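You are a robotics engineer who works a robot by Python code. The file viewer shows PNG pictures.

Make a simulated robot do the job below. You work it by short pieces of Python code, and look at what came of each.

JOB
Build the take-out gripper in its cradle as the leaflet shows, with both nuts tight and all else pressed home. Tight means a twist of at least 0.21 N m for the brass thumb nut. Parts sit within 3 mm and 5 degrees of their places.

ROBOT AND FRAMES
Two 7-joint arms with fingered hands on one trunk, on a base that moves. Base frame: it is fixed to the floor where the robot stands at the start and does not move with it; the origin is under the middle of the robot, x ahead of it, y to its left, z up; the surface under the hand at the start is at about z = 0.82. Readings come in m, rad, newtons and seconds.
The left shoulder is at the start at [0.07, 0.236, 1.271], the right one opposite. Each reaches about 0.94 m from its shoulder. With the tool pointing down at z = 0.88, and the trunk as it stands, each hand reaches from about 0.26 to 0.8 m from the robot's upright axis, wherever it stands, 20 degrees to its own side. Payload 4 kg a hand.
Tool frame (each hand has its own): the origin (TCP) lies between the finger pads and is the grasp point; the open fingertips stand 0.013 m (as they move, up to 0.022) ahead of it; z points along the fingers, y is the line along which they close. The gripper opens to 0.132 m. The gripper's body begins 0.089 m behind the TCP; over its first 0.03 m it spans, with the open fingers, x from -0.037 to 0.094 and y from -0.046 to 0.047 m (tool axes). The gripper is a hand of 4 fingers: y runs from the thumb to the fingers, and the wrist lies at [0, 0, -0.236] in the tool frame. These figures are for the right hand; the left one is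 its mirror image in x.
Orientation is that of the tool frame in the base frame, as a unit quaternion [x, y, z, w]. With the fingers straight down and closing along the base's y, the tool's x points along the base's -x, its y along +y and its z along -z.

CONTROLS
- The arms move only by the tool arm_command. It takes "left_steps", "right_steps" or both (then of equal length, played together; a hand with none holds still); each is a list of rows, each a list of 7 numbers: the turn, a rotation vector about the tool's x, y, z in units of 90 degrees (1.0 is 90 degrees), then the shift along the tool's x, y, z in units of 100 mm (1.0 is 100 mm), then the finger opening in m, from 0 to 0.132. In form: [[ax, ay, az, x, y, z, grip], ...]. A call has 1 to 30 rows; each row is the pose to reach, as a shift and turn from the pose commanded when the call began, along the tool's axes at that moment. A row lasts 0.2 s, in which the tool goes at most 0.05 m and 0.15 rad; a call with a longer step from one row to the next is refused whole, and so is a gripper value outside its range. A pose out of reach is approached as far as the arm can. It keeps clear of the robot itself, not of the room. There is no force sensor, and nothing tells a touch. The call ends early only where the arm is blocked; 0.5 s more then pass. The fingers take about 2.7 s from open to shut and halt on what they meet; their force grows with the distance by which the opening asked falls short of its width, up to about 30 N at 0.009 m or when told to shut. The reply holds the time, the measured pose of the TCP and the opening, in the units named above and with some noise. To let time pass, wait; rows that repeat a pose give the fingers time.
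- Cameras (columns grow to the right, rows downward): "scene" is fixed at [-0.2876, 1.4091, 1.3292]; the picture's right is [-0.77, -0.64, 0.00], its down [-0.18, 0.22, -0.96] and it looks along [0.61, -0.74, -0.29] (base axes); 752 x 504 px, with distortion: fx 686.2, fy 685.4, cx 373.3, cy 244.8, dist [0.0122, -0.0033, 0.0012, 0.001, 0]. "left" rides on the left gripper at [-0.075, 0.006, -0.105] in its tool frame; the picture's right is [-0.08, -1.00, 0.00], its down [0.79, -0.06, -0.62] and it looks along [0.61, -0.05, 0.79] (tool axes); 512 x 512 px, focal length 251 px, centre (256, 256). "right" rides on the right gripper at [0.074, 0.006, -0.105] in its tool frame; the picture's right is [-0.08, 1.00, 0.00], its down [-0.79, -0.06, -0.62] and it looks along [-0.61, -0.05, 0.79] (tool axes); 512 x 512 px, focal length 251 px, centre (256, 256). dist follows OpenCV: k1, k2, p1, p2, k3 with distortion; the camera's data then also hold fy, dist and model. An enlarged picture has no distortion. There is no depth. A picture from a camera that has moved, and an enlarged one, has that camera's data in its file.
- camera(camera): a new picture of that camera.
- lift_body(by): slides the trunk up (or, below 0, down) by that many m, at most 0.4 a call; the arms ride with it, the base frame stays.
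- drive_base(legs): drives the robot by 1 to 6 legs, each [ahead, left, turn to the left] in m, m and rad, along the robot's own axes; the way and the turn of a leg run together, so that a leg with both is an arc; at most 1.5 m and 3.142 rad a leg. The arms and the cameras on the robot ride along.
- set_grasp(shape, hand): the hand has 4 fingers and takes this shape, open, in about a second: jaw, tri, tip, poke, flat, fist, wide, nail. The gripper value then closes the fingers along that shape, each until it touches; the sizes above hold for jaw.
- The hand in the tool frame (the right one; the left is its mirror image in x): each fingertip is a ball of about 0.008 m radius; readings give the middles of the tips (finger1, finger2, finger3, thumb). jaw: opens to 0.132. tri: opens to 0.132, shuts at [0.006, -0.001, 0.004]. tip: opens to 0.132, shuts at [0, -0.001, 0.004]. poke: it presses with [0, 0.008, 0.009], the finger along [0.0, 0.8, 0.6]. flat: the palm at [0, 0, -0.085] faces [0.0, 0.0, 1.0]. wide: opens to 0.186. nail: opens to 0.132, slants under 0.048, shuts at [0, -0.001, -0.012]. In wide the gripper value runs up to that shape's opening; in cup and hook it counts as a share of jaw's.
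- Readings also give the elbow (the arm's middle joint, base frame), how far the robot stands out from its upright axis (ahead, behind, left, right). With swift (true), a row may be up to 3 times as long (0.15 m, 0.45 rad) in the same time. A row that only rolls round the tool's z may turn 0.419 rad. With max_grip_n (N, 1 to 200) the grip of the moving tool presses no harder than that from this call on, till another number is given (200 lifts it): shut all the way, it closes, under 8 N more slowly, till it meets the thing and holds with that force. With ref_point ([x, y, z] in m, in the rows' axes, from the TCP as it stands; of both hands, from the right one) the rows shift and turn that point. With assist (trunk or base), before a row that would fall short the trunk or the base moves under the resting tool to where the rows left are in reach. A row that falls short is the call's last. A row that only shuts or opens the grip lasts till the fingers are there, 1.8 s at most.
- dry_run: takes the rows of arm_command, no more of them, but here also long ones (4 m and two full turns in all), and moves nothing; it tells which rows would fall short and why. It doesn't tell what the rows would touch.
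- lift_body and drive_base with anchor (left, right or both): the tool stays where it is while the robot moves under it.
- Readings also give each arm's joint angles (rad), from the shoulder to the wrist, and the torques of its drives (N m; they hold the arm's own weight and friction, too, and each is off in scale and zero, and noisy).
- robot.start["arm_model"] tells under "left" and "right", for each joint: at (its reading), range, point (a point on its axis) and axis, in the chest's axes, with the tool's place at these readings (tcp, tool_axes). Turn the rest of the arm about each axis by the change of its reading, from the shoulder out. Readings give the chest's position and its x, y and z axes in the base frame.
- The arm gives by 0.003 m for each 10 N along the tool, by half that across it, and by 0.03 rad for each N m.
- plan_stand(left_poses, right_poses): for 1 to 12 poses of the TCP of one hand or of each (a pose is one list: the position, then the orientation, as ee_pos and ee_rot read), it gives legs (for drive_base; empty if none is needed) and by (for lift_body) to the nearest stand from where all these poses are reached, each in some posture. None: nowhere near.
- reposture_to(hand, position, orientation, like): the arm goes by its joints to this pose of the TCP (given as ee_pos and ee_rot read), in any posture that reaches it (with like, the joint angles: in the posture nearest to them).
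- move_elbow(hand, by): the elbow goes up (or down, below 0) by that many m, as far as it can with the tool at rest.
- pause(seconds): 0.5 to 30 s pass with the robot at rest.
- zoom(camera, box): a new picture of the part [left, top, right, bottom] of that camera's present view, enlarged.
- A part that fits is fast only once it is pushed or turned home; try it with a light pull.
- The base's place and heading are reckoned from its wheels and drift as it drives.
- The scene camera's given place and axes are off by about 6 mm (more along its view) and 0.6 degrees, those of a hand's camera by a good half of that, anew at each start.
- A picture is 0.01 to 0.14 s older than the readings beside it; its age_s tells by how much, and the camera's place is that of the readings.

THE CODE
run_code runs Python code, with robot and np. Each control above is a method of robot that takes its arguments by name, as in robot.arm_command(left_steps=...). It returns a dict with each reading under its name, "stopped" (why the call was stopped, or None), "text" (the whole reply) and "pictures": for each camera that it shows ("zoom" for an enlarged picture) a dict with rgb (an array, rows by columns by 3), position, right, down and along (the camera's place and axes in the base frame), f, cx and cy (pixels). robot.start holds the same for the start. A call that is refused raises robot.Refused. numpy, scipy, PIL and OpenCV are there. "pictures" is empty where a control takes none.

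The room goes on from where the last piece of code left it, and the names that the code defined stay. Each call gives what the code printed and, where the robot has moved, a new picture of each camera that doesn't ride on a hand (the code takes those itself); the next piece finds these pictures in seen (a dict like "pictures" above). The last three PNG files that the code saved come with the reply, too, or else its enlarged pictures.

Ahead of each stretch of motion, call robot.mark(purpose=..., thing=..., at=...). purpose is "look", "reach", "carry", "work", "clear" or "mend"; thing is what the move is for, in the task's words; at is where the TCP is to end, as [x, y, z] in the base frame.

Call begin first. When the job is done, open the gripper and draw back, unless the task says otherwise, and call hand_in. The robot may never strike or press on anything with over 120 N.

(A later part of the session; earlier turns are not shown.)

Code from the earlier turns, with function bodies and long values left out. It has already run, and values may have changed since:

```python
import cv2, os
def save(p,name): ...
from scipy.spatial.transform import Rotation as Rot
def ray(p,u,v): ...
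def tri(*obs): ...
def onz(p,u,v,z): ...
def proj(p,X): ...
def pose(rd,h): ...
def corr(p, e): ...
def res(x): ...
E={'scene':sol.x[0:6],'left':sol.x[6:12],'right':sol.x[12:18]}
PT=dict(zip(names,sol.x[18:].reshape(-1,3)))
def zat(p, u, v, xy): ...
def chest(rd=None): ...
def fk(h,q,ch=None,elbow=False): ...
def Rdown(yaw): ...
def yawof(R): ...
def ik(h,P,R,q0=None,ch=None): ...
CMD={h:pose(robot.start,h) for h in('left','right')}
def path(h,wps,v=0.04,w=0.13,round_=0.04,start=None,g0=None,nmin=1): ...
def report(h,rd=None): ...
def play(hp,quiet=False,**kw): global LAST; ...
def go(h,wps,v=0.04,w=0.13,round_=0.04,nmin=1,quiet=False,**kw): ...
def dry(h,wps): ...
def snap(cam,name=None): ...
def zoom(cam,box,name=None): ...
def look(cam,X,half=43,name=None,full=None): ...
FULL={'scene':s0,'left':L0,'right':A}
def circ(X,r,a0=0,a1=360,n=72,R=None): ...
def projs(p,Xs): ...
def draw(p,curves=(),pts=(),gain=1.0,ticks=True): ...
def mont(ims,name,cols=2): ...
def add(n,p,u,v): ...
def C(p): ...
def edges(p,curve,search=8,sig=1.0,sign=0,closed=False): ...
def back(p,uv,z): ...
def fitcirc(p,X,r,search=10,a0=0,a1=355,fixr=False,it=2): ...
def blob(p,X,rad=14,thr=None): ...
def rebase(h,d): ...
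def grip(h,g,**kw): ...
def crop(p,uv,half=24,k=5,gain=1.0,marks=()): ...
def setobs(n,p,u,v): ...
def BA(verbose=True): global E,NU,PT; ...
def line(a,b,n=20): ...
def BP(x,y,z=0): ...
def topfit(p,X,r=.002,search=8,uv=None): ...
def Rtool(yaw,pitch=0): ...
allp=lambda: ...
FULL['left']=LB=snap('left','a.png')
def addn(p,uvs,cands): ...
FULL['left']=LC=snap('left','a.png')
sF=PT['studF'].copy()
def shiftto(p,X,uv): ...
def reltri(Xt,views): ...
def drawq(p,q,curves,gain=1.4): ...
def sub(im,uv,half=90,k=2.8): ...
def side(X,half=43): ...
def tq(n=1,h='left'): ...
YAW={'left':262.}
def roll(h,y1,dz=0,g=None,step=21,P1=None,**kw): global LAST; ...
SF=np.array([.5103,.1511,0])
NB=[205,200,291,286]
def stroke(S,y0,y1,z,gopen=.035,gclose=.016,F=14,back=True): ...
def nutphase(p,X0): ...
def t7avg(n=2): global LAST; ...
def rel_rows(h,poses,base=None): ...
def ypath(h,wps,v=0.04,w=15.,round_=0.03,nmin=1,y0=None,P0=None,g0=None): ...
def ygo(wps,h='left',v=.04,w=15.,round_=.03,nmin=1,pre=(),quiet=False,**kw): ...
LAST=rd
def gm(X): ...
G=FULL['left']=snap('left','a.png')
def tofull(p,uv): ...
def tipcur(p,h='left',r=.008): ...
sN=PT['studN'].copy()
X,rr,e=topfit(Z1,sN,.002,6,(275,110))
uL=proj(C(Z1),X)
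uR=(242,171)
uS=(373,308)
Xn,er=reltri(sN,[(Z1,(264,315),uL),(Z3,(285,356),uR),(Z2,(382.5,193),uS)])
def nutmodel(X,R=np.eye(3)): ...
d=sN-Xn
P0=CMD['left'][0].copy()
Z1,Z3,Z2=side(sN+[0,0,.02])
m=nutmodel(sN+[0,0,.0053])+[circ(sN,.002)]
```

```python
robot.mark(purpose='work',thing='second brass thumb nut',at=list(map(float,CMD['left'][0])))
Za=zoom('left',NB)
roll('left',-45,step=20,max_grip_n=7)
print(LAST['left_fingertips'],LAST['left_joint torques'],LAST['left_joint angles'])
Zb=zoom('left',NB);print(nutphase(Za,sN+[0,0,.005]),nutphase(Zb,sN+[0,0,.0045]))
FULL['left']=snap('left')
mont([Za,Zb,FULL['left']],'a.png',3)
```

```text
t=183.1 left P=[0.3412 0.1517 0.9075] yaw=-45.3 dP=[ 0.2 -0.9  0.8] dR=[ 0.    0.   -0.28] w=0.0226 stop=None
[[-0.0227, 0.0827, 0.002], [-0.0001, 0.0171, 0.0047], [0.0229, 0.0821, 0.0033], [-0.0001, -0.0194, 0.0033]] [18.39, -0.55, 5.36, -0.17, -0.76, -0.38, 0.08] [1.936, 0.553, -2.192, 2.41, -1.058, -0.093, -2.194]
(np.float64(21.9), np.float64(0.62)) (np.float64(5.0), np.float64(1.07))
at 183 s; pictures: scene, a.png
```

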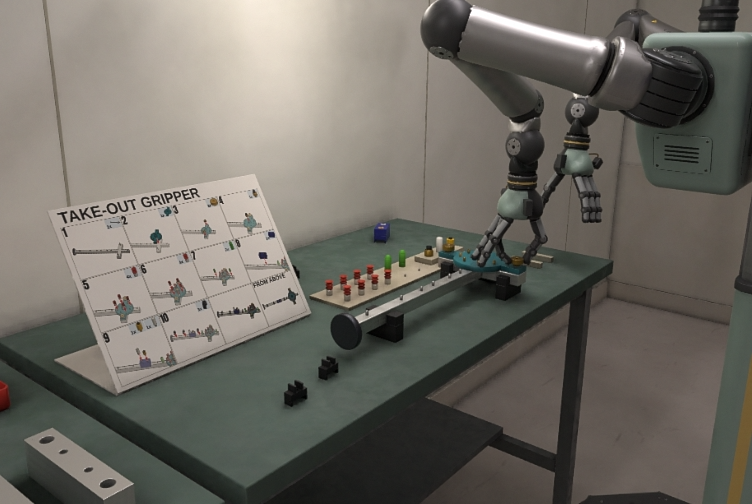

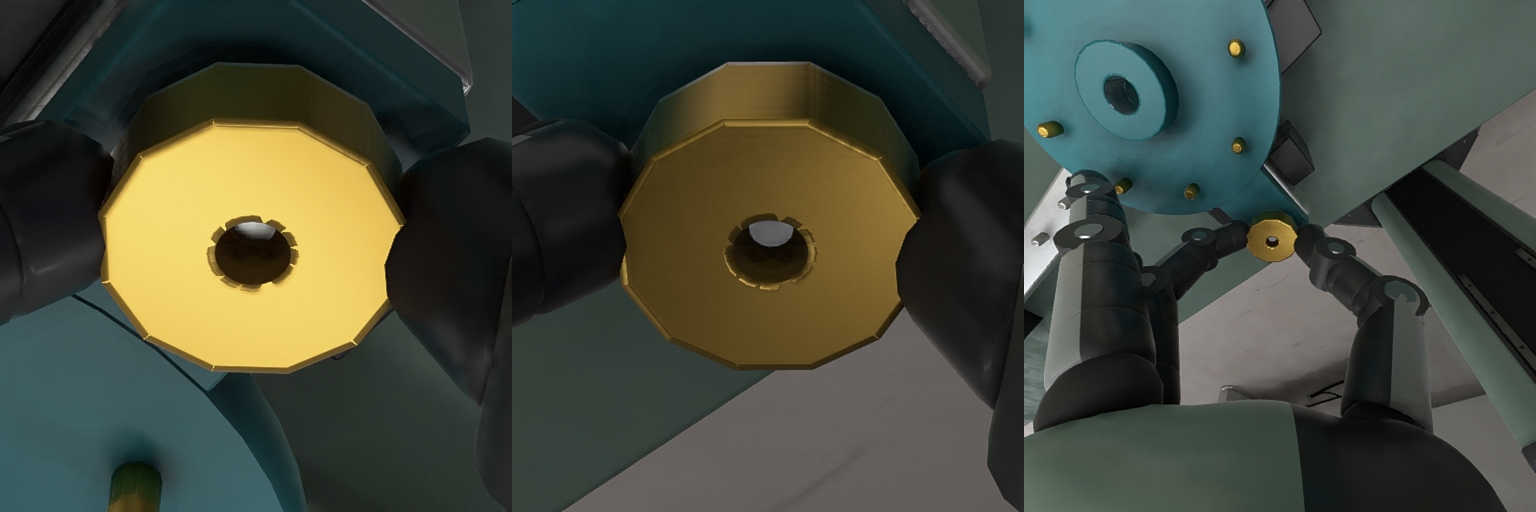

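```python
SN=CMD['left'][0].copy()
ims=[]
for z in (.9055,.9055,.9048,.9048):
    a,b=stroke(SN,213,-33,z,gopen=.036,gclose=0.0,F=9)
    ims+=[a,b];print('   phase',nutphase(a,sN+[0,0,.003]),nutphase(b,sN+[0,0,.003]))
    if LAST['stopped'] or LAST['left_joint torques'][6]<-.03: break
mont([cv2.resize(i['rgb'],(300,300),interpolation=cv2.INTER_AREA) for i in ims[0::2]+ims[1::2]],'a.png',len(ims)//2)
```

```text
t=187.5 left P=[0.3413 0.1516 0.9069] yaw=-146.6 dP=[ 0.3 -1.   0.2] dR=[-0.07  0.22  0.35] w=0.0357 stop=None
t=191.6 left P=[0.341  0.1532 0.9048] yaw=-33.1 dP=[ 0.   0.6 -0.7] dR=[ 0.14  0.08 -0.13] w=0.0221 stop=None
   tips [ 0.018  -0.0217] [ 0.0822  0.018   0.0787 -0.0211] tq [19.06, -0.55, 6.33, 0.28, -0.57, -0.25, 0.15]
   phase (np.float64(4.7), np.float64(0.64)) (np.float64(27.8), np.float64(0.81))
t=195.9 left P=[0.3408 0.1534 0.9042] yaw=-146.8 dP=[-0.2  0.8 -1.3] dR=[-0.14  0.08  0.24] w=0.0348 stop=None
t=200.6 left P=[0.3407 0.152  0.9047] yaw=-33.1 dP=[-0.3 -0.6 -0.8] dR=[ 0.07  0.22 -0.13] w=0.0215 stop=None
   tips [ 0.0198 -0.0205] [ 0.0783  0.0171  0.0771 -0.0205] tq [18.4, -0.58, 5.99, -1.13, -0.49, -0.72, 0.16]
   phase (np.float64(28.6), np.float64(0.63)) (np.float64(26.0), np.float64(0.84))
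t=205.2 left P=[0.3396 0.1525 0.9059] yaw=-147.1 dP=[-1.4 -0.1  0.4] dR=[-0.14  0.08 -0.12] w=0.0362 stop=None
t=210.1 left P=[0.3409 0.1514 0.9045] yaw=-33.1 dP=[-0.1 -1.2 -0.3] dR=[ 0.11 -0.03 -0.13] w=0.0217 stop=None
   tips [ 0.0182 -0.0209] [ 0.0768  0.0178  0.0783 -0.0213] tq [18.48, -0.74, 6.73, -0.24, 0.01, -0.62, 0.08]
   phase (np.float64(24.9), np.float64(1.08)) (np.float64(18.1), np.float64(0.88))
t=214.3 left P=[0.3406 0.1511 0.9031] yaw=-146.8 dP=[-0.4 -1.5 -1.7] dR=[-0.21  0.3   0.24] w=0.0340 stop=None
t=218.9 left P=[0.3407 0.1515 0.9029] yaw=-33.1 dP=[-0.3 -1.1 -1.9] dR=[ 0.    0.   -0.13] w=0.0196 stop=None
   tips [ 0.0182 -0.0192] [ 0.0833  0.0182  0.0767 -0.0209] tq [18.11, -0.96, 7.04, -0.54, 0.17, -0.35, 0.05]
   phase (np.float64(17.9), np.float64(0.73)) (np.float64(15.4), np.float64(0.99))
at 219 s; pictures: scene, a.png
```

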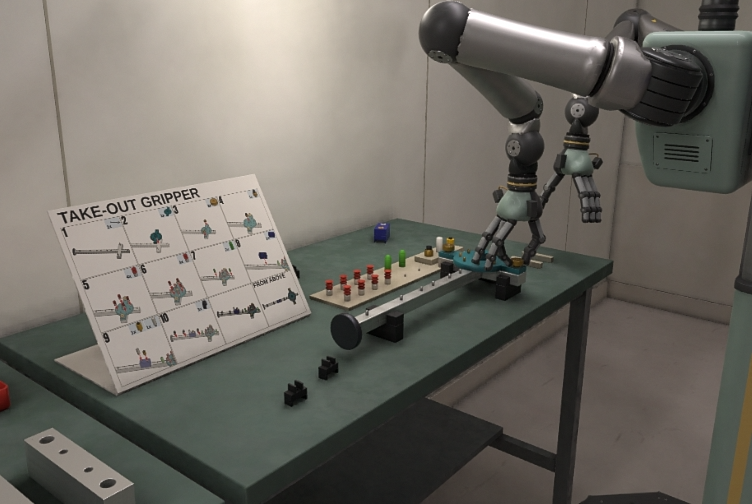

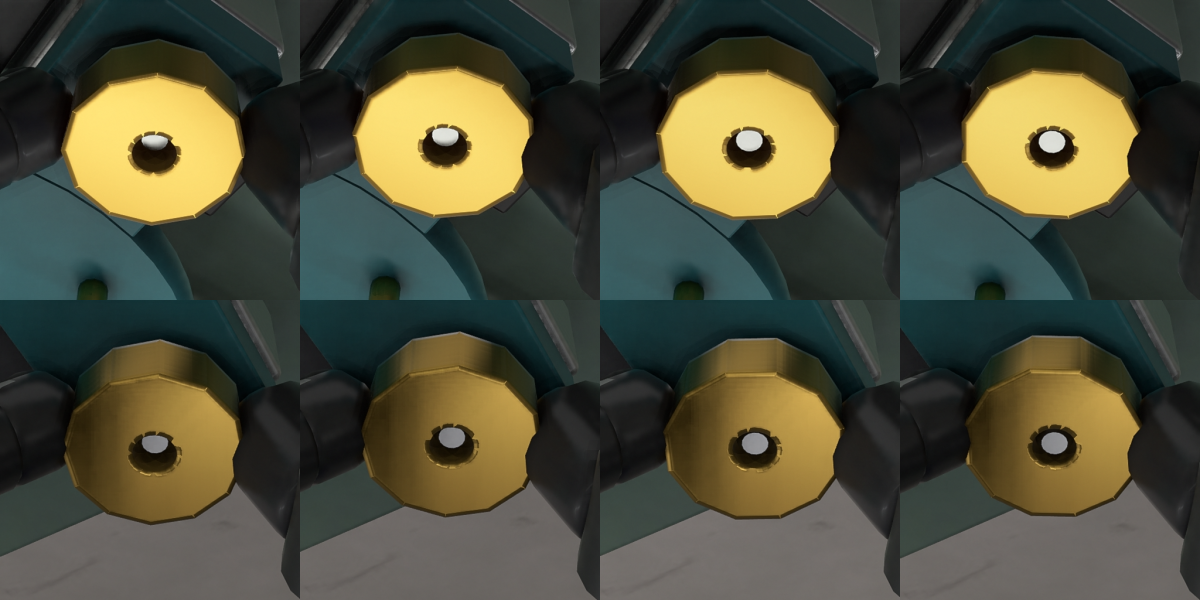

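```python
a,b=stroke(SN,213,-33,.9048,gopen=.036,gclose=0.0,F=9)
pa,pb=nutphase(a,sN+[0,0,.001]),nutphase(b,sN+[0,0,.001]);print('   phase',pa,pb);ims=[a,b]
if LAST['left_joint torques'][6]>0:
    grip('left',.036,quiet=True);roll('left',213,step=23);grip('left',0.0,quiet=True,max_grip_n=9)
    ims.append(zoom('left',NB));ph=nutphase(ims[-1],sN)[0];print(ph)
    for y in(138,63,-12):
        y0=YAW['left'];roll('left',y,step=18);ims.append(zoom('left',NB));p2=nutphase(ims[-1],sN)[0];t7=LAST['left_joint torques'][6]
        slip=(p2-(ph+y-y0)+10)%30-10;print('   t7',t7,'phase',p2,'slip mod 30',round(slip,1));ph=p2
        if t7<0.0 or abs(slip)>7: break
mont([cv2.resize(i['rgb'],(300,300),interpolation=cv2.INTER_AREA) for i in ims],'a.png',3)
```

```text
t=223.5 left P=[0.3397 0.1521 0.9045] yaw=-147.1 dP=[-1.3 -0.5 -0.3] dR=[-0.03  0.11 -0.12] w=0.0354 stop=None
t=227.7 left P=[0.3398 0.1518 0.9044] yaw=-33.0 dP=[-1.2 -0.8 -0.4] dR=[ 0.11 -0.03  0.01] w=0.0225 stop=None
   tips [ 0.0198 -0.0207] [ 0.088   0.0182  0.0889 -0.0202] tq [17.9, -1.55, 5.34, 0.67, -0.76, 0.04, 0.08]
   phase (np.float64(14.7), np.float64(0.6)) (np.float64(28.1), np.float64(0.94))
t=232.3 left P=[0.3398 0.1525 0.9049] yaw=-147.1 dP=[-1.2 -0.1  0.1] dR=[-0.17  0.19 -0.12] w=0.0351 stop=None
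28.3
t=235.5 left P=[0.341  0.1522 0.9041] yaw=137.9 dP=[ 0.  -0.4 -0.7] dR=[-0.13  0.3  -0.09] w=0.0218 stop=None
   t7 -0.07 phase 17.5 slip mod 30 4.2
at 235 s; pictures: scene, a.png
```

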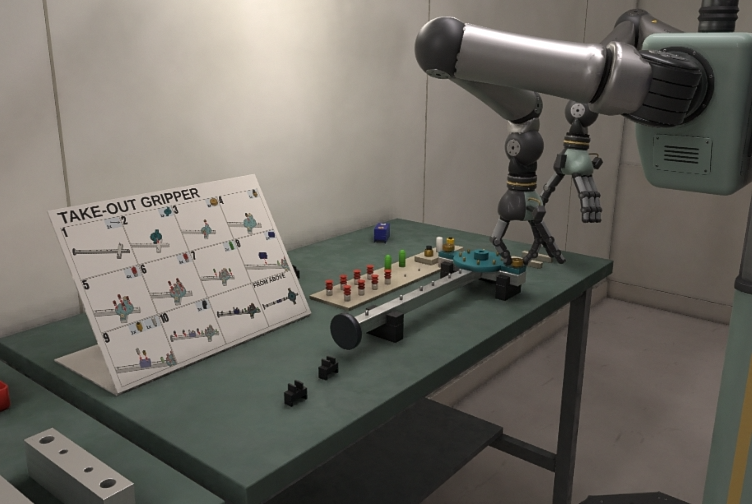

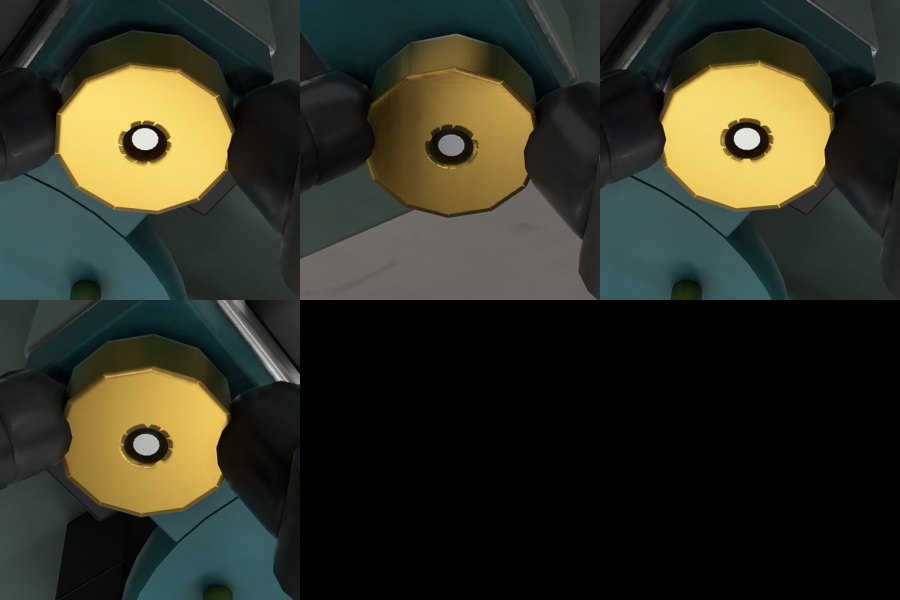

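```python
ims=[]
for y,F in((124,22),(112,22),(100,30),(88,30)):
    roll('left',y,step=7,max_grip_n=F);t7=LAST['left_joint torques'][6];ims.append(zoom('left',NB));print('   twist',round(.117-t7,2),nutphase(ims[-1],sN),np.array(LAST['left_fingertips'])[[1,3]].ravel())
    if t7<-.18: break
mont([cv2.resize(i['rgb'],(300,300),interpolation=cv2.INTER_AREA) for i in ims],'a.png',4)
```

```text
t=236.5 left P=[0.3414 0.1522 0.9038] yaw=124.6 dP=[ 0.4 -0.4 -1. ] dR=[0.06 0.36 0.56] w=0.0213 stop=None
   twist 0.2 (np.float64(4.6), np.float64(1.5)) [-0.0002  0.0192  0.0045  0.0002 -0.018   0.0033]
t=237.5 left P=[0.3414 0.1524 0.9036] yaw=112.4 dP=[ 0.4 -0.2 -1.2] dR=[-0.16 -0.03  0.43] w=0.0213 stop=None
   twist 0.25 (np.float64(23.2), np.float64(1.02)) [-0.0002  0.0192  0.0045  0.0002 -0.018   0.0033]
t=238.6 left P=[0.3406 0.1534 0.9039] yaw=100.3 dP=[-0.4  0.8 -0.9] dR=[-0.18  0.15  0.3 ] w=0.0212 stop=None
   twist 0.3 (np.float64(11.3), np.float64(0.59)) [-0.001   0.018   0.0047  0.0002 -0.018   0.0033]
t=239.8 left P=[0.3408 0.1533 0.904 ] yaw=88.5 dP=[-0.2  0.7 -0.8] dR=[-0.07  0.41  0.54] w=0.0213 stop=None
   twist 0.34 (np.float64(0.7), np.float64(0.53)) [-0.001   0.018   0.0047  0.0002 -0.018   0.0033]
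at 240 s; pictures: scene, a.png
```

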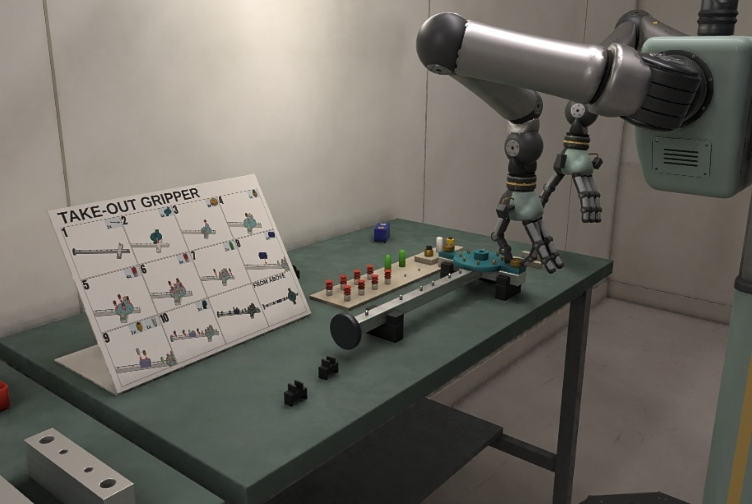

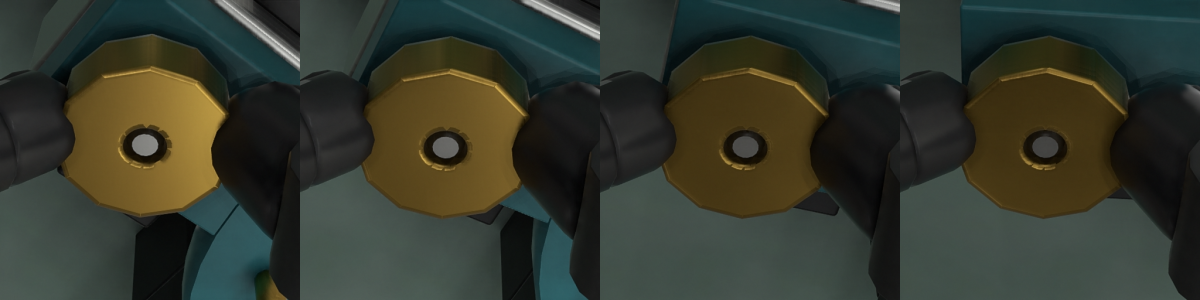

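```python
def totool(p,uv,x):
    q=corr(p,E['left']);P,Rm=pose(p['rd'],'left');o,d=ray(q,*uv);o=Rm.T@(o-P);d=Rm.T@d
    return np.round((o+d*(x-o[0])/d[0])*1000,1)
print('LC',LC['rd']['left_fingertips'])
for n,uv,x in(('f dip',(174,235),-.0105),('f pip',(119,280),-.0115),('t ip',(310,247),-.0125),('t mp',(378,291),-.0135),('idle dip',(35,191),-.0335),('idle pip',(32,237),-.0345)): print(n,totool(LC,uv,x))
print('LB',LB['rd']['left_fingertips'])
for n,uv,x in(('f dip',(155,235),-.0105),('f pip',(102,281),-.0115),('t ip',(340,251),-.0125),('t mp',(398,300),-.0135),('idle dip',(20,196),-.0335),('idle pip',(15,242),-.0345)): print(n,totool(LB,uv,x))
print('shut',G['rd']['left_fingertips'])
for n,uv,x in(('f dip',(203,240),-.0105),('f pip',(139,278),-.0115),('t ip',(298,249),-.0125),('t mp',(365,289),-.0135)): print(n,totool(G,uv,x))
FULL['right']=snap('right');FULL['left']=snap('left')
P,Rm=pose(LAST,'left')
Zs=look('scene',P+[0,0,.035],50,'a.png');Zr=look('right',P+[0,0,.0],60,'b.png');save(FULL['left'],'c.png')
```

```text
LC [[-0.0231, 0.0905, -0.0033], [0.0006, 0.0182, 0.0044], [0.0229, 0.0918, -0.0025], [0.0, -0.019, 0.0026]]
f dip [-10.5  35.2 -12.7]
f pip [-11.5  46.  -43.8]
t ip [-12.5 -25.2 -18. ]
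t mp [-13.5 -45.1 -44.2]
idle dip [-33.5  76.3 -25.4]
idle pip [-34.5  58.3 -53.1]
LB [[-0.023, 0.1, -0.0083], [-0.0004, 0.0247, 0.0043], [0.023, 0.1001, -0.0101], [-0.0001, -0.0328, 0.0027]]
f dip [-10.5  42.8 -12.6]
f pip [-11.5  50.9 -44.1]
t ip [-12.5 -39.9 -18.8]
t mp [-13.5 -52.5 -47.6]
idle dip [-33.5  79.  -28. ]
idle pip [-34.5  61.  -54.7]
shut [[-0.0232, 0.0896, -0.0034], [0.0005, 0.0013, -0.0015], [0.0228, 0.0919, -0.0043], [0.0003, -0.012, -0.0001]]
f dip [-10.5  19.  -13.5]
f pip [-11.5  37.4 -41.2]
t ip [-12.5 -23.5 -18.6]
t mp [-13.5 -45.  -42.4]
at 240 s; pictures: a.png, b.png, c.png
```

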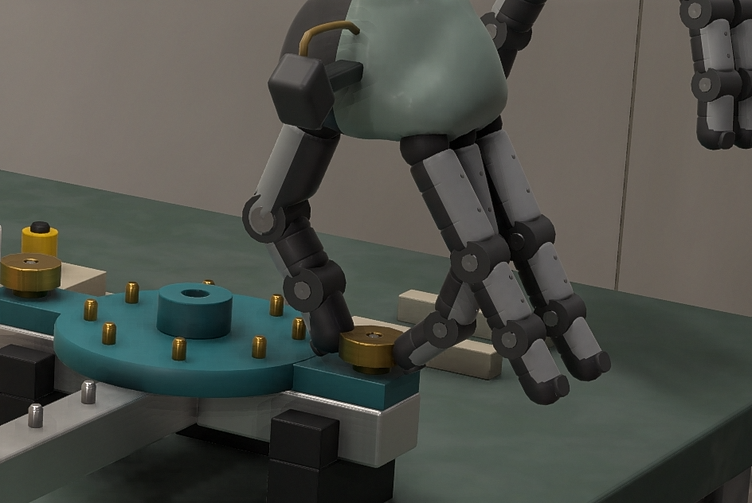

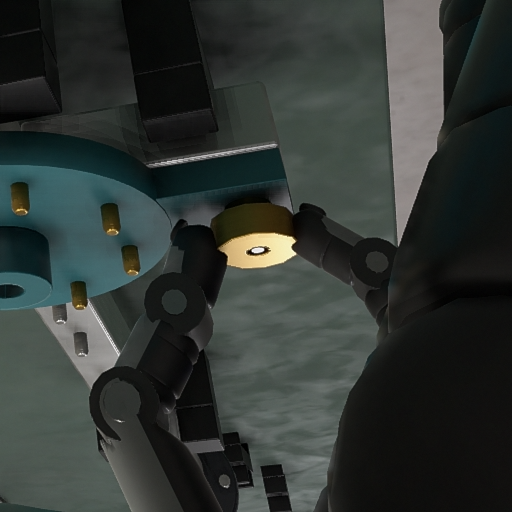

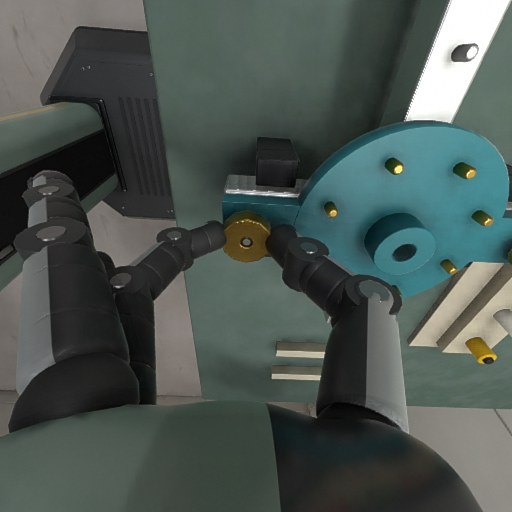

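```python
robot.mark(purpose='clear',thing='second brass thumb nut',at=[SN[0],SN[1],.935])
grip('left',.038,quiet=True)
robot.mark(purpose='reach',thing='brass thumb nut',at=[SF[0],SF[1],.9045])
P0=CMD['left'][0].copy();Pf=np.array([.5105,.1514,.9045])
ygo([(P0+[0,0,.034],100,.04),(Pf+[0,0,.034],262,.04),(Pf+[0,0,.014],270,.04)],v=[.012,.03,.01],w=17,round_=.015)
FULL['left']=snap('left');N4=look('left',sF);Y,rr,e=topfit(N4,sF,.002,14);P,Rm=pose(LAST,'left');print('stud in tool',Rm.T@(Y-P),rr,e,nutphase(N4,sF))
FULL['right']=snap('right');Z2=look('scene',sN,42);Z3=look('right',sN+[0,0,.0])
mont([cv2.resize(i,(384,384),interpolation=cv2.INTER_AREA) for i in [draw(N4,[circ(Y,rr)]),sub(drawq(Z3,Z3,[]),proj(C(Z3),sN),100),sub(drawq(Z2,Z2,[]),proj(C(Z2),sN),70,4)]],'a.png',3)
```

```text
t=245.0 left P=[0.5102 0.151  0.9185] yaw=-90.2 dP=[-0.3 -0.4  0. ] dR=[ 0.16  0.32 -0.16] w=0.0391 stop=None
stud in tool [ 0.002  -0.0001  0.0162] 0.0020300110016744644 0.014303505903839175 (np.float64(16.0), np.float64(0.42))
at 245 s; pictures: scene, a.png
```

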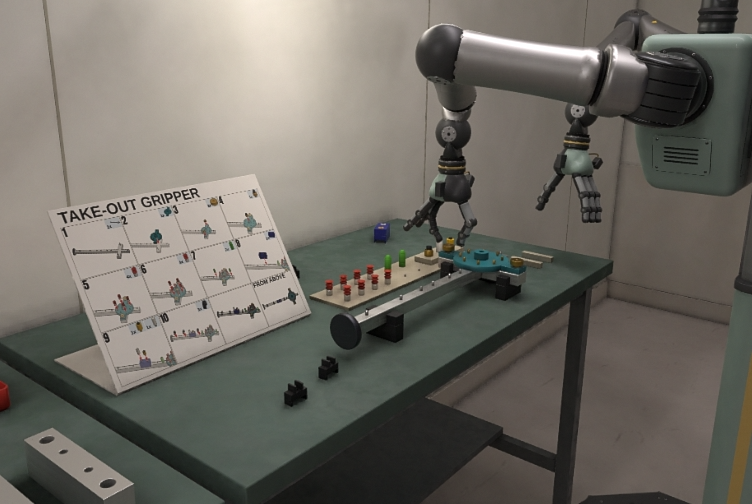

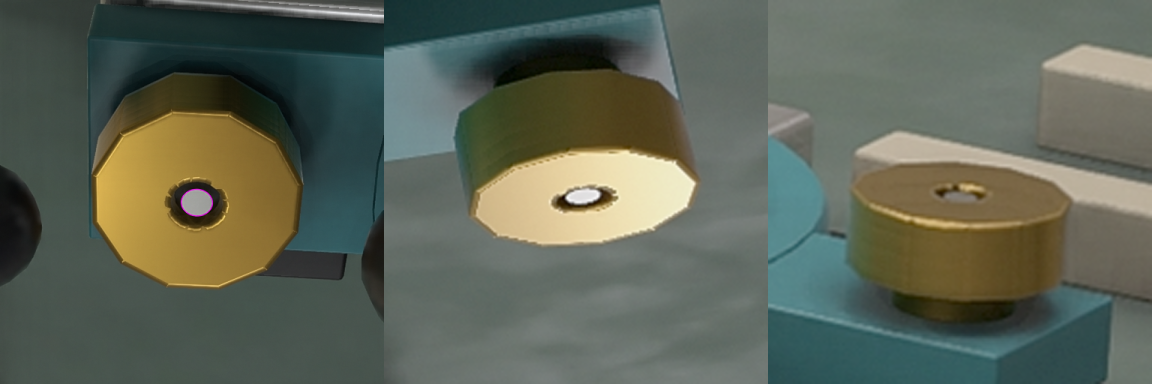

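```python
Pf=CMD['left'][0]+[0,.0013,0];Pf[2]=.9045
ygo([(Pf,270,.038)],v=.006,quiet=True)
robot.mark(purpose='work',thing='brass thumb nut',at=list(map(float,Pf)))
grip('left',0.0,max_grip_n=25);print(LAST['left_joint torques'][6],nutphase(zoom('left',NB),sF))
for y in(262,255,247,239,231):
    roll('left',y,step=7);t7=LAST['left_joint torques'][6];p=zoom('left',NB);print('   twist',round(.117-t7,2),nutphase(p,sF),np.array(LAST['left_fingertips'])[[1,3]].ravel())
    if t7<-.19 and y<260: break
```

```text
t=247.7 left P=[0.5115 0.1543 0.9043] yaw=-90.2 dP=[ 1.   1.6 -0.2] dR=[ 0.16  0.16 -0.16] w=0.0241 stop=None
0.15 (np.float64(15.9), np.float64(0.37))
t=248.9 left P=[0.512  0.1539 0.9041] yaw=-97.7 dP=[ 1.5  1.2 -0.4] dR=[-0.08  0.09  0.3 ] w=0.0241 stop=None
   twist 0.03 (np.float64(15.8), np.float64(0.45)) [-0.0002  0.0184  0.0035  0.0002 -0.0204  0.0022]
t=249.8 left P=[0.511  0.1531 0.9043] yaw=-104.7 dP=[ 0.5  0.4 -0.2] dR=[-0.02 -0.16  0.3 ] w=0.0238 stop=None
   twist 0.09 (np.float64(15.3), np.float64(0.3)) [ 0.0001  0.0161  0.0038  0.0002 -0.0204  0.0022]
t=250.6 left P=[0.5108 0.1531 0.9044] yaw=-112.7 dP=[ 0.3  0.4 -0.1] dR=[ 0.29 -0.22  0.32] w=0.0236 stop=None
   twist 0.24 (np.float64(14.9), np.float64(0.25)) [ 0.0001  0.0161  0.0038  0.0008 -0.0185  0.0023]
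t=251.4 left P=[0.5107 0.1527 0.9044] yaw=-120.4 dP=[ 0.2  0.  -0.1] dR=[0.   0.   0.59] w=0.0237 stop=None
   twist 0.39 (np.float64(14.8), np.float64(0.39)) [-0.0006  0.0186  0.0037  0.0003 -0.0203  0.0016]
at 251 s; pictures: scene, 435_zoom.png, 437_zoom.png, 439_zoom.png
```

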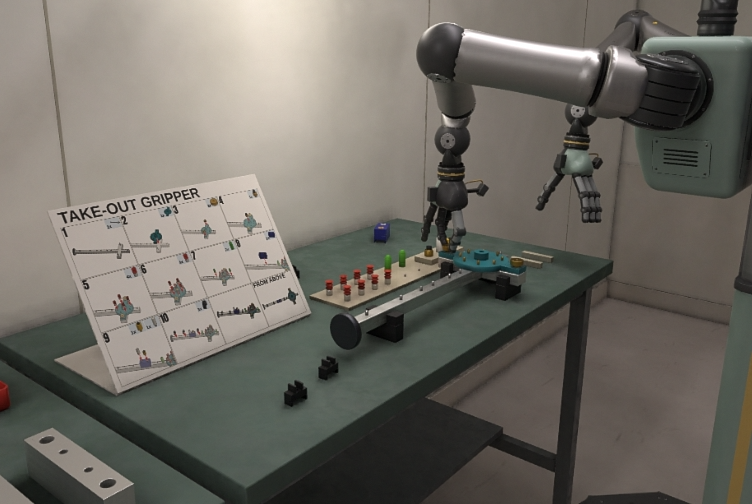

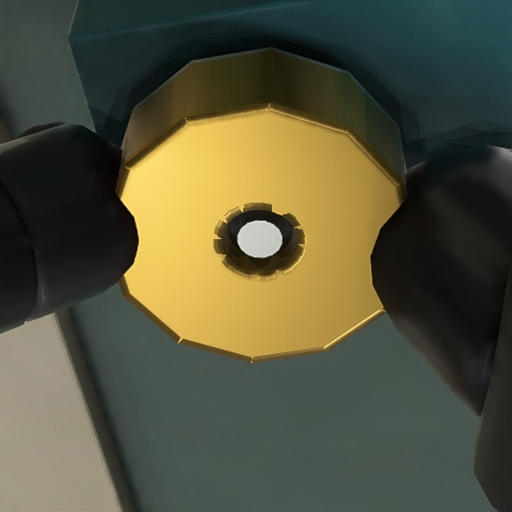

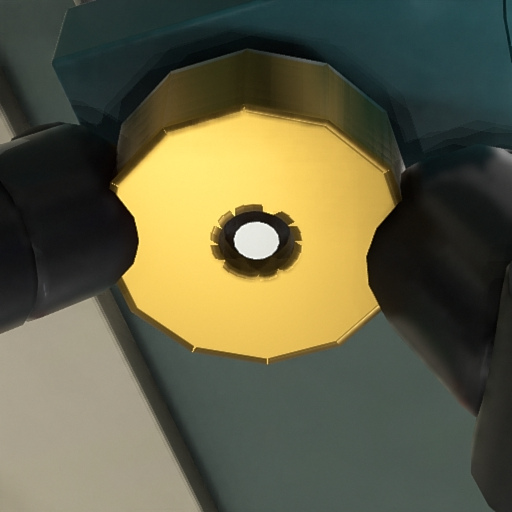

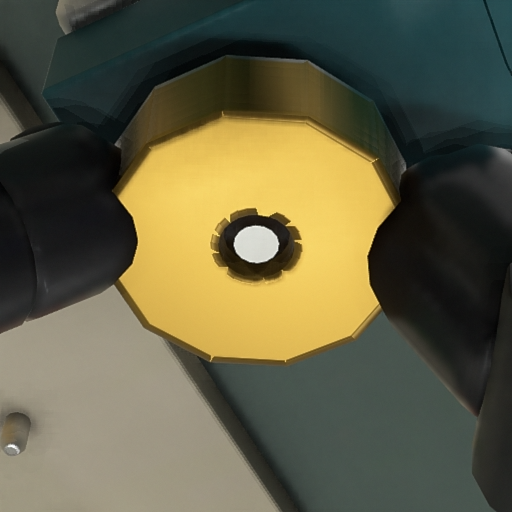

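```python
XF=PT['fit'].copy()
robot.mark(purpose='clear',thing='brass thumb nut',at=[SF[0],SF[1],.93])
grip('left',.038,quiet=True)
robot.mark(purpose='reach',thing='centre fitting',at=[XF[0],XF[1],.8565])
P0=CMD['left'][0].copy()
ygo([(P0+[0,0,.03],240,.038),([XF[0],XF[1],.925],262,.035),([XF[0],XF[1],.885],262,.035)],v=[.012,.03,.015],w=8,round_=.015)
FULL['left']=snap('left');N3=look('left',XF)
X,rr,e=fitcirc(N3,XF,.0069,16,it=3);P,Rm=pose(LAST,'left');print('in tool',Rm.T@(X-P),rr,e,LAST['left_fingertips'])
mont([FULL['left'],draw(N3,[circ(X,rr)])],'a.png')
```

```text
t=255.6 left P=[0.6113 0.081  0.8844] yaw=-98.0 dP=[ 0.9 -0.8 -0.6] dR=[-0.16  0.01 -0.03] w=0.0351 stop=None
in tool [ 0.002  -0.0015  0.0192] 0.006828057599812034 0.07263286643652182 [[-0.0232, 0.1016, -0.0124], [0.0, 0.026, 0.0047], [0.024, 0.0985, -0.0083], [-0.0006, -0.0284, 0.0045]]
at 256 s; pictures: scene, a.png
```

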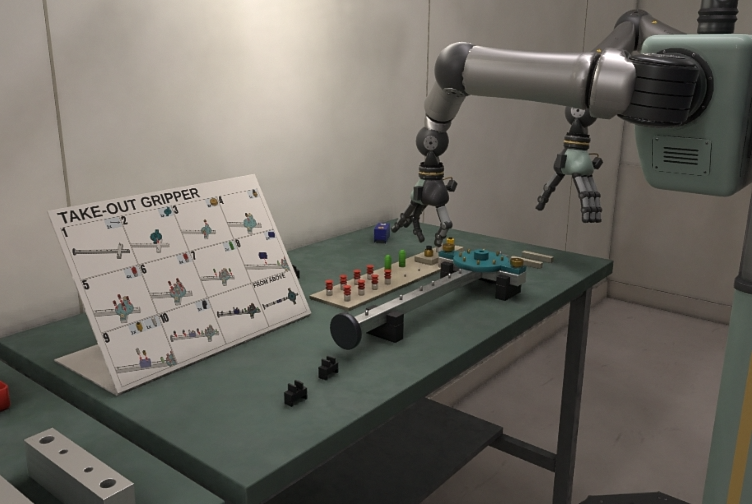

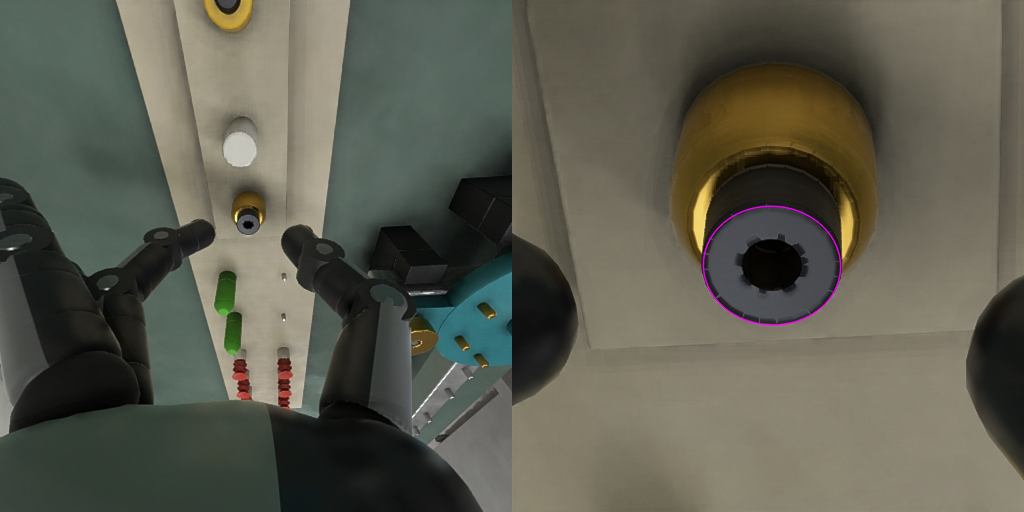

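```python
add('fit',N3,*proj(C(N3),X))
Wp=look('left',PT['white']);Xw,rw,ew=fitcirc(Wp,PT['white'],.0072,16,it=3);print(Xw-PT['white'],rw,ew)
R=CMD['left'][1];d=X-P
Pg=CMD['left'][0]+[d[0],d[1],0]+R[:,1]*.0003;Pg[2]=.8568
ygo([(Pg+[0,0,.014],262,.034),(Pg,262,.032)],v=.008)
FULL['left']=snap('left');N3=look('left',XF+[0,0,-.005])
X,rr,e=fitcirc(N3,XF,.0069,16,it=3);P,Rm=pose(LAST,'left');print('in tool',Rm.T@(X-P),rr,e)
if e<.2 and np.linalg.norm((X-P)[:2])<.002:
    grip('left',0.0,max_grip_n=5);print(LAST['left_fingertips'])
N4=look('left',XF+[0,0,-.005])
mont([draw(N3,[circ(X,rr)]),N4,draw(Wp,[circ(Xw,rw)])],'a.png',3)
```

```text
[-0.0005  0.001   0.    ] 0.0074305498326236495 0.10072449760331292
t=257.1 left P=[0.611  0.0837 0.857 ] yaw=-98.0 dP=[ 1.4 -0.2  0.2] dR=[-0.16  0.01 -0.03] w=0.0334 stop=None
in tool [-0.0014  0.0011 -0.0082] 0.006829430880145278 0.07453470386674652
t=259.5 left P=[0.6103 0.0836 0.8562] yaw=-98.0 dP=[ 0.7 -0.3 -0.6] dR=[-0.16  0.01 -0.03] w=0.0182 stop=None
[[-0.0233, 0.0907, -0.0026], [-0.0007, 0.0174, 0.0047], [0.0234, 0.0821, 0.002], [0.0002, -0.0176, 0.0035]]
at 259 s; pictures: scene, a.png
```

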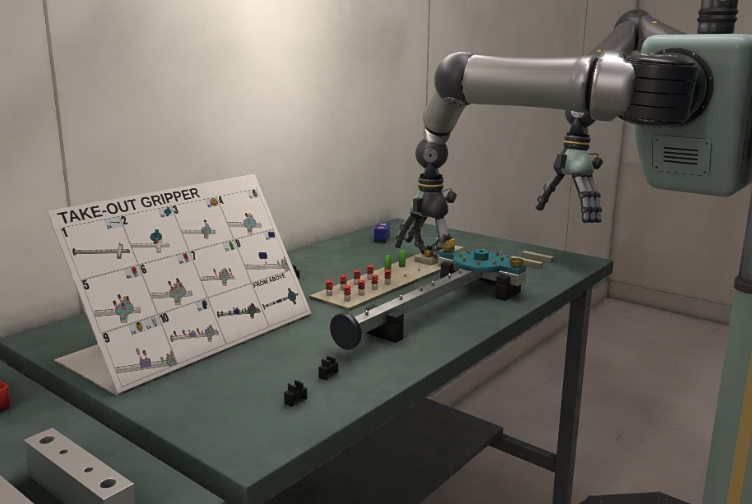

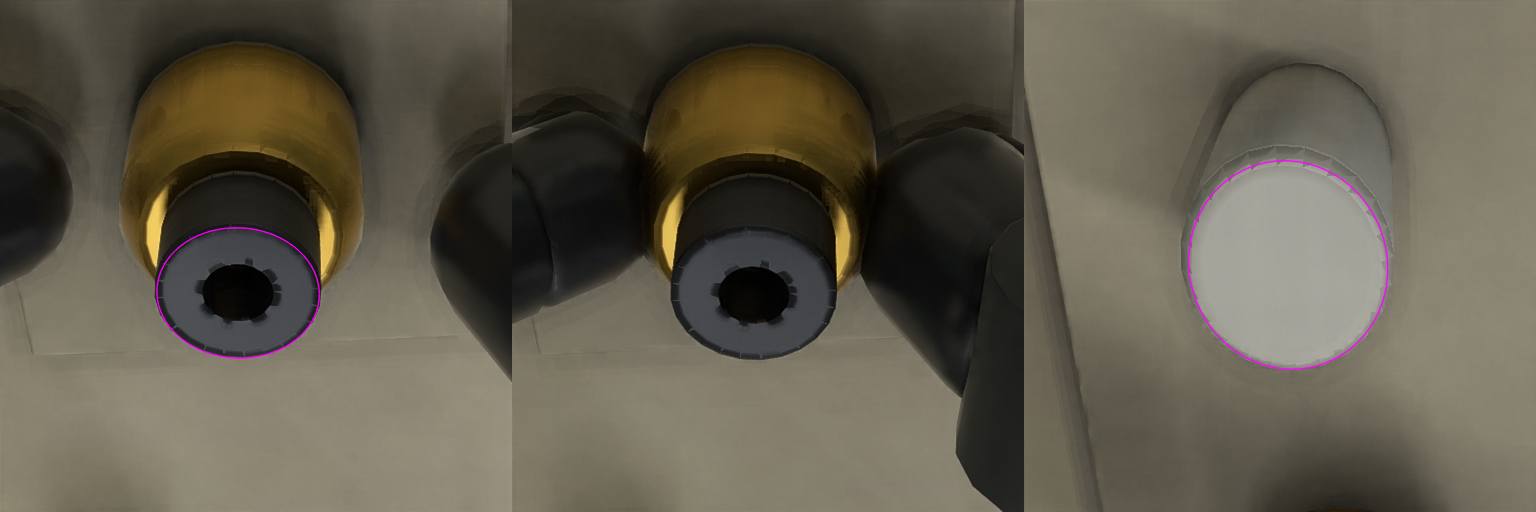

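```python
add('white',Wp,*proj(C(Wp),Xw))
HB=PT['hubS'].copy()
robot.mark(purpose='carry',thing='centre fitting',at=[HB[0],HB[1],.919])
P0=CMD['left'][0].copy()
ygo([(P0+[0,0,.018],None,None)],v=.005,quiet=True)
print(LAST['left_gripper_width'],LAST['left_fingertips'])
p=look('left',CMD['left'][0]+[0,0,.003]);Xc,rr,e=fitcirc(p,CMD['left'][0]+[0,0,.0085],.0069,20,it=3);print(rr,e)
if LAST['left_gripper_width']>.015 and e<.2:
    ygo([([P0[0],P0[1],.955],255,None),([HB[0],HB[1],.947],215,None)],v=[.02,.035],w=7,round_=.04)
Z1,Z3,Z2=side(HB+[0,0,.02]);Z1=look('left',CMD['left'][0]+[0,0,-.016],48)
pts=[HB,CMD['left'][0]]
mont([draw(Z1,pts=pts),draw(Z3,pts=pts),draw(Z2,pts=pts)[:,120:632]],'a.png',3)
```

```text
0.0182 [[-0.0233, 0.0907, -0.0026], [-0.0007, 0.0174, 0.0047], [0.0234, 0.0821, 0.002], [0.0001, -0.0183, 0.0039]]
0.006917003699206251 0.07606215919392836
t=263.8 left P=[0.4248 0.1522 0.9491] yaw=-145.2 dP=[-0.4  1.2  2.1] dR=[ 0.22  0.07 -0.2 ] w=0.0182 stop=None
at 264 s; pictures: scene, a.png
```

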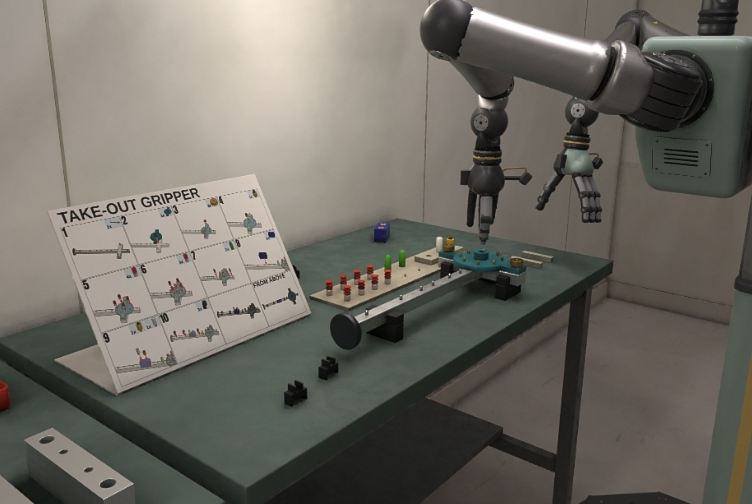

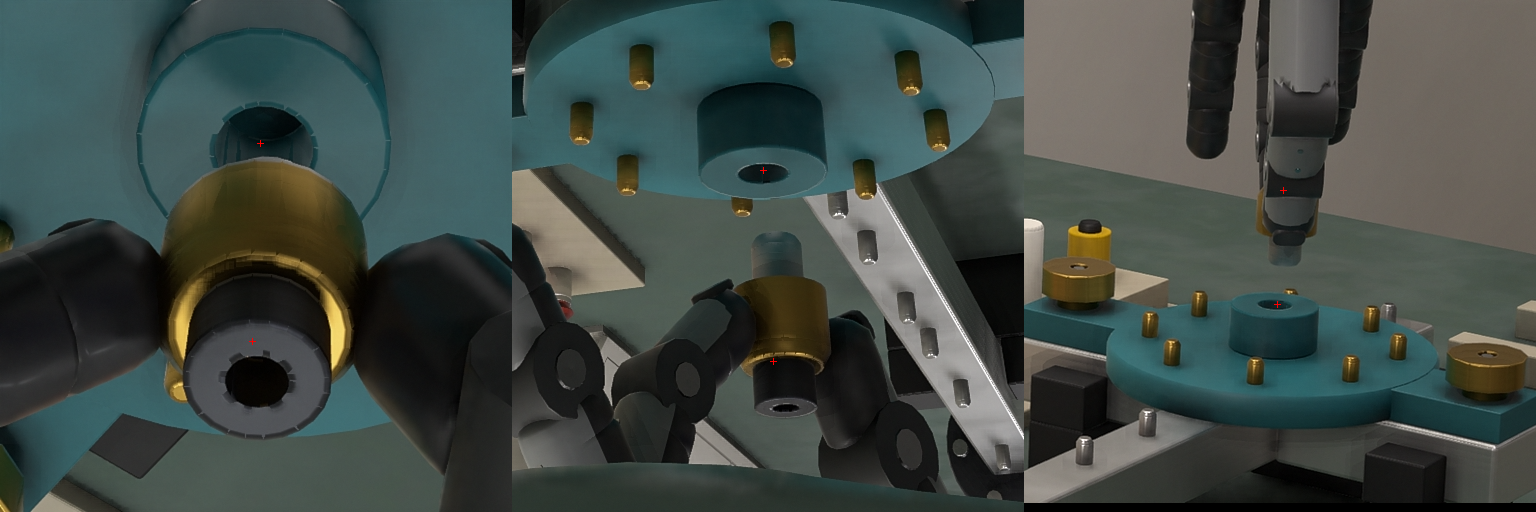

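```python
Xh,rr,e=fitcirc(Z1,HB,.0158,10,a0=215-100,a1=215+100,it=3);uL=proj(C(Z1),Xh);print(uL,rr,e);add('hubS',Z1,*uL)
uR=(251,173);uS=(370,305)
Xt,rr,e=fitcirc(Z1,back(Z1,np.array([[257.,380.]]),.956)[0],.0069,8);uT=proj(C(Z1),Xt);print(uT,rr)
Xt,er=reltri(HB,[(Z1,uT,uL),(Z3,(274,407),uR)]);print('top',Xt-HB,er)
Xb,er=reltri(HB,[(Z3,(264,240),uR),(Z2,(381,262),uS)]);print('bottom',Xb-HB,er)
def Raxis(a):
    a=a/np.linalg.norm(a);return Rot.align_vectors([a],[[0,0,1]])[0].as_matrix()
def fitmodel(X,R=np.eye(3)): return [circ(X,.0069,R=R),circ(X-R[:,2]*.010,.011,R=R),circ(X-R[:,2]*.024,.011,R=R),circ(X-R[:,2]*.036,.005,R=R)]
m=fitmodel(Xt)+[circ(HB,.0158),circ(HB,.0062)]
mont([drawq(Z1,shiftto(Z1,HB,uL),m),sub(drawq(Z3,shiftto(Z3,HB,uR),m),(262,290),140,1.8),sub(drawq(Z2,shiftto(Z2,HB,uS),m),(378,255))],'a.png',3)
```

```text
[264.0647 150.1349] 0.015782244908591835 0.042335065095333135
[257.3081 381.9763] 0.0068878131750017045
top [-0.0026 -0.0016  0.052 ] [0.1, 0.1]
bottom [-0.0027 -0.0014  0.0165] [0.1, 0.1]
at 264 s; pictures: a.png
```

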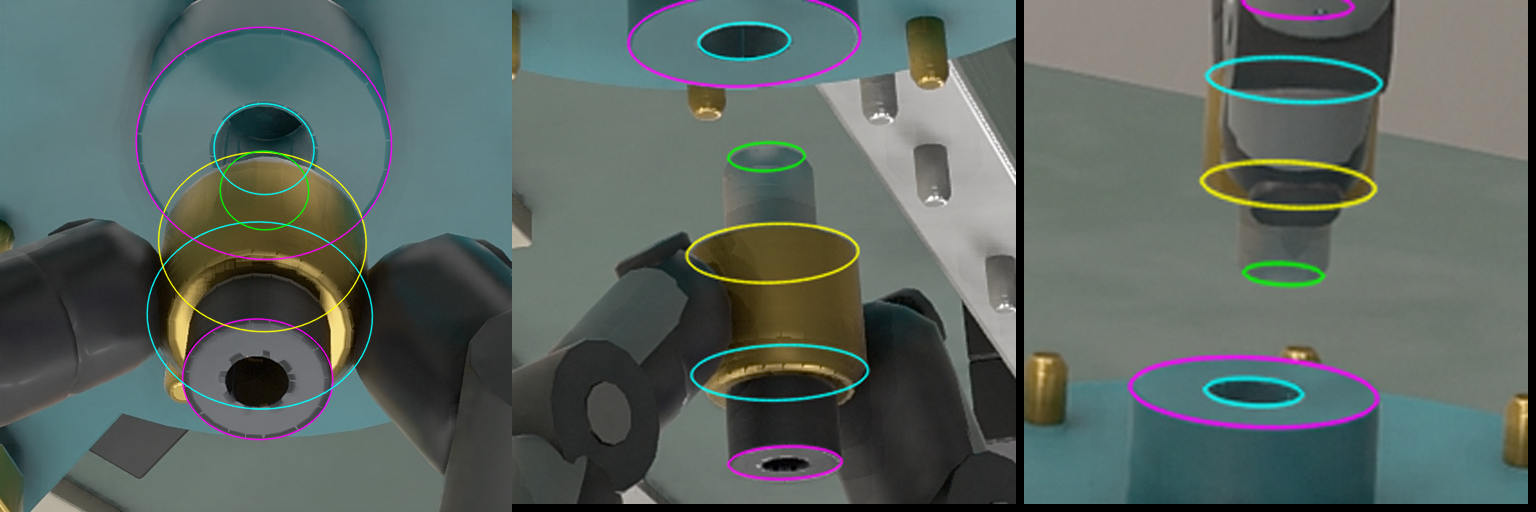

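```python
P0=CMD['left'][0].copy();d=np.array([.00265,.0015,0])
ygo([(P0+d+[0,0,-.007],None,None),(P0+d+[0,0,-.0135],None,None)],v=.005)
Z1,Z3,Z2=side(HB+[0,0,.02])
m=fitmodel(HB+[0,0,.0385])+[circ(HB,.0158),circ(HB,.0062)]
mont([sub(drawq(Z3,shiftto(Z3,HB,uR),m),(255,240),110,2.3),sub(drawq(Z2,shiftto(Z2,HB,uS),m),(372,280),63,4)],'a.png',2)
```

```text
t=265.2 left P=[0.4289 0.1538 0.9332] yaw=-145.1 dP=[ 1.   1.3 -0.3] dR=[ 0.29  0.21 -0.09] w=0.0182 stop=None
at 265 s; pictures: scene, a.png
```

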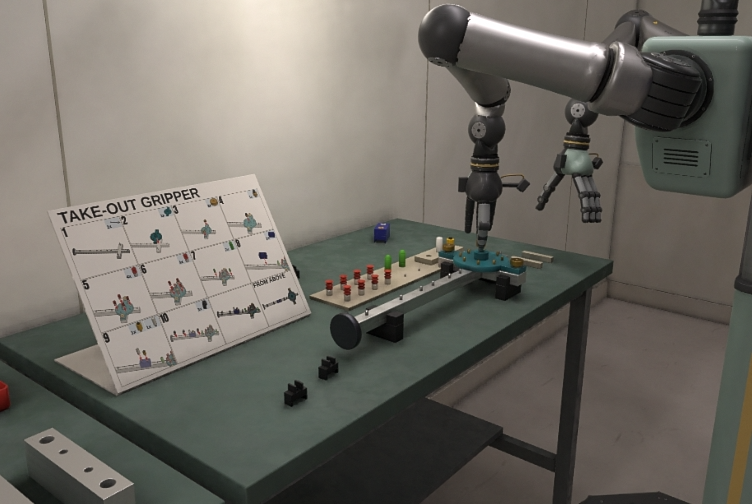

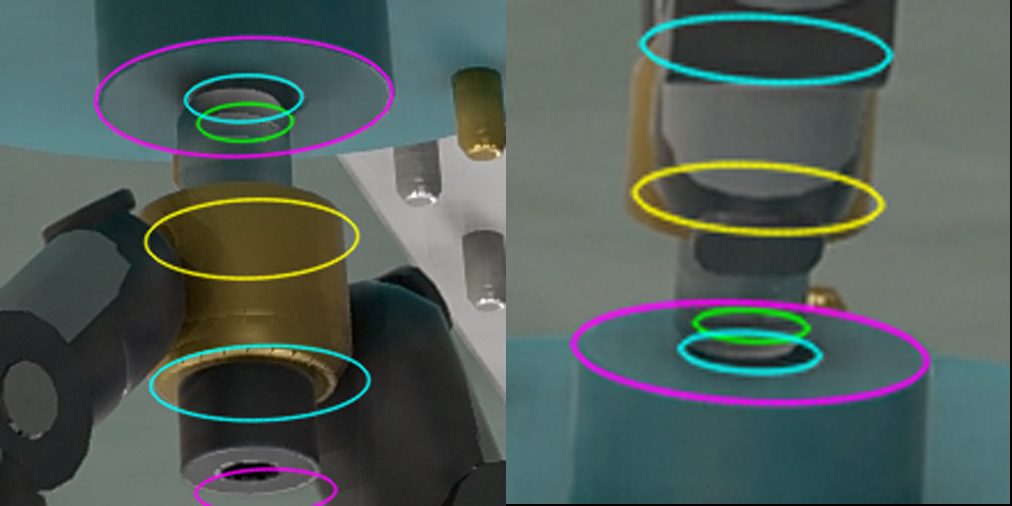

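```python
P0=CMD['left'][0].copy();d=np.array([-.0012,.0003,0])
ygo([(P0+d,None,None),(P0+d+[0,0,-.007],None,None)],v=[.0008,.002],round_=.0002)
print(LAST['left_joint torques'],LAST['left_fingertips'])
Z1,Z3,Z2=side(HB+[0,0,.02])
m=fitmodel(HB+[0,0,.030])+[circ(HB,.0158),circ(HB,.0062)]
mont([sub(drawq(Z3,shiftto(Z3,HB,uR),m),(255,240),110,2.3),sub(drawq(Z2,shiftto(Z2,HB,uS),m),(372,280),63,4)],'a.png',2)
```

```text
t=266.8 left P=[0.4272 0.1537 0.9295] yaw=-145.1 dP=[0.5 0.9 3. ] dR=[ 0.22  0.07 -0.09] w=0.0188 stop=None
[16.55, -1.58, 5.28, -1.06, -0.27, -0.04, 0.08] [[-0.0233, 0.0907, -0.0026], [-0.0007, 0.0174, 0.0047], [0.0234, 0.0821, 0.002], [-0.0002, -0.0162, 0.0027]]
at 267 s; pictures: scene, a.png
```

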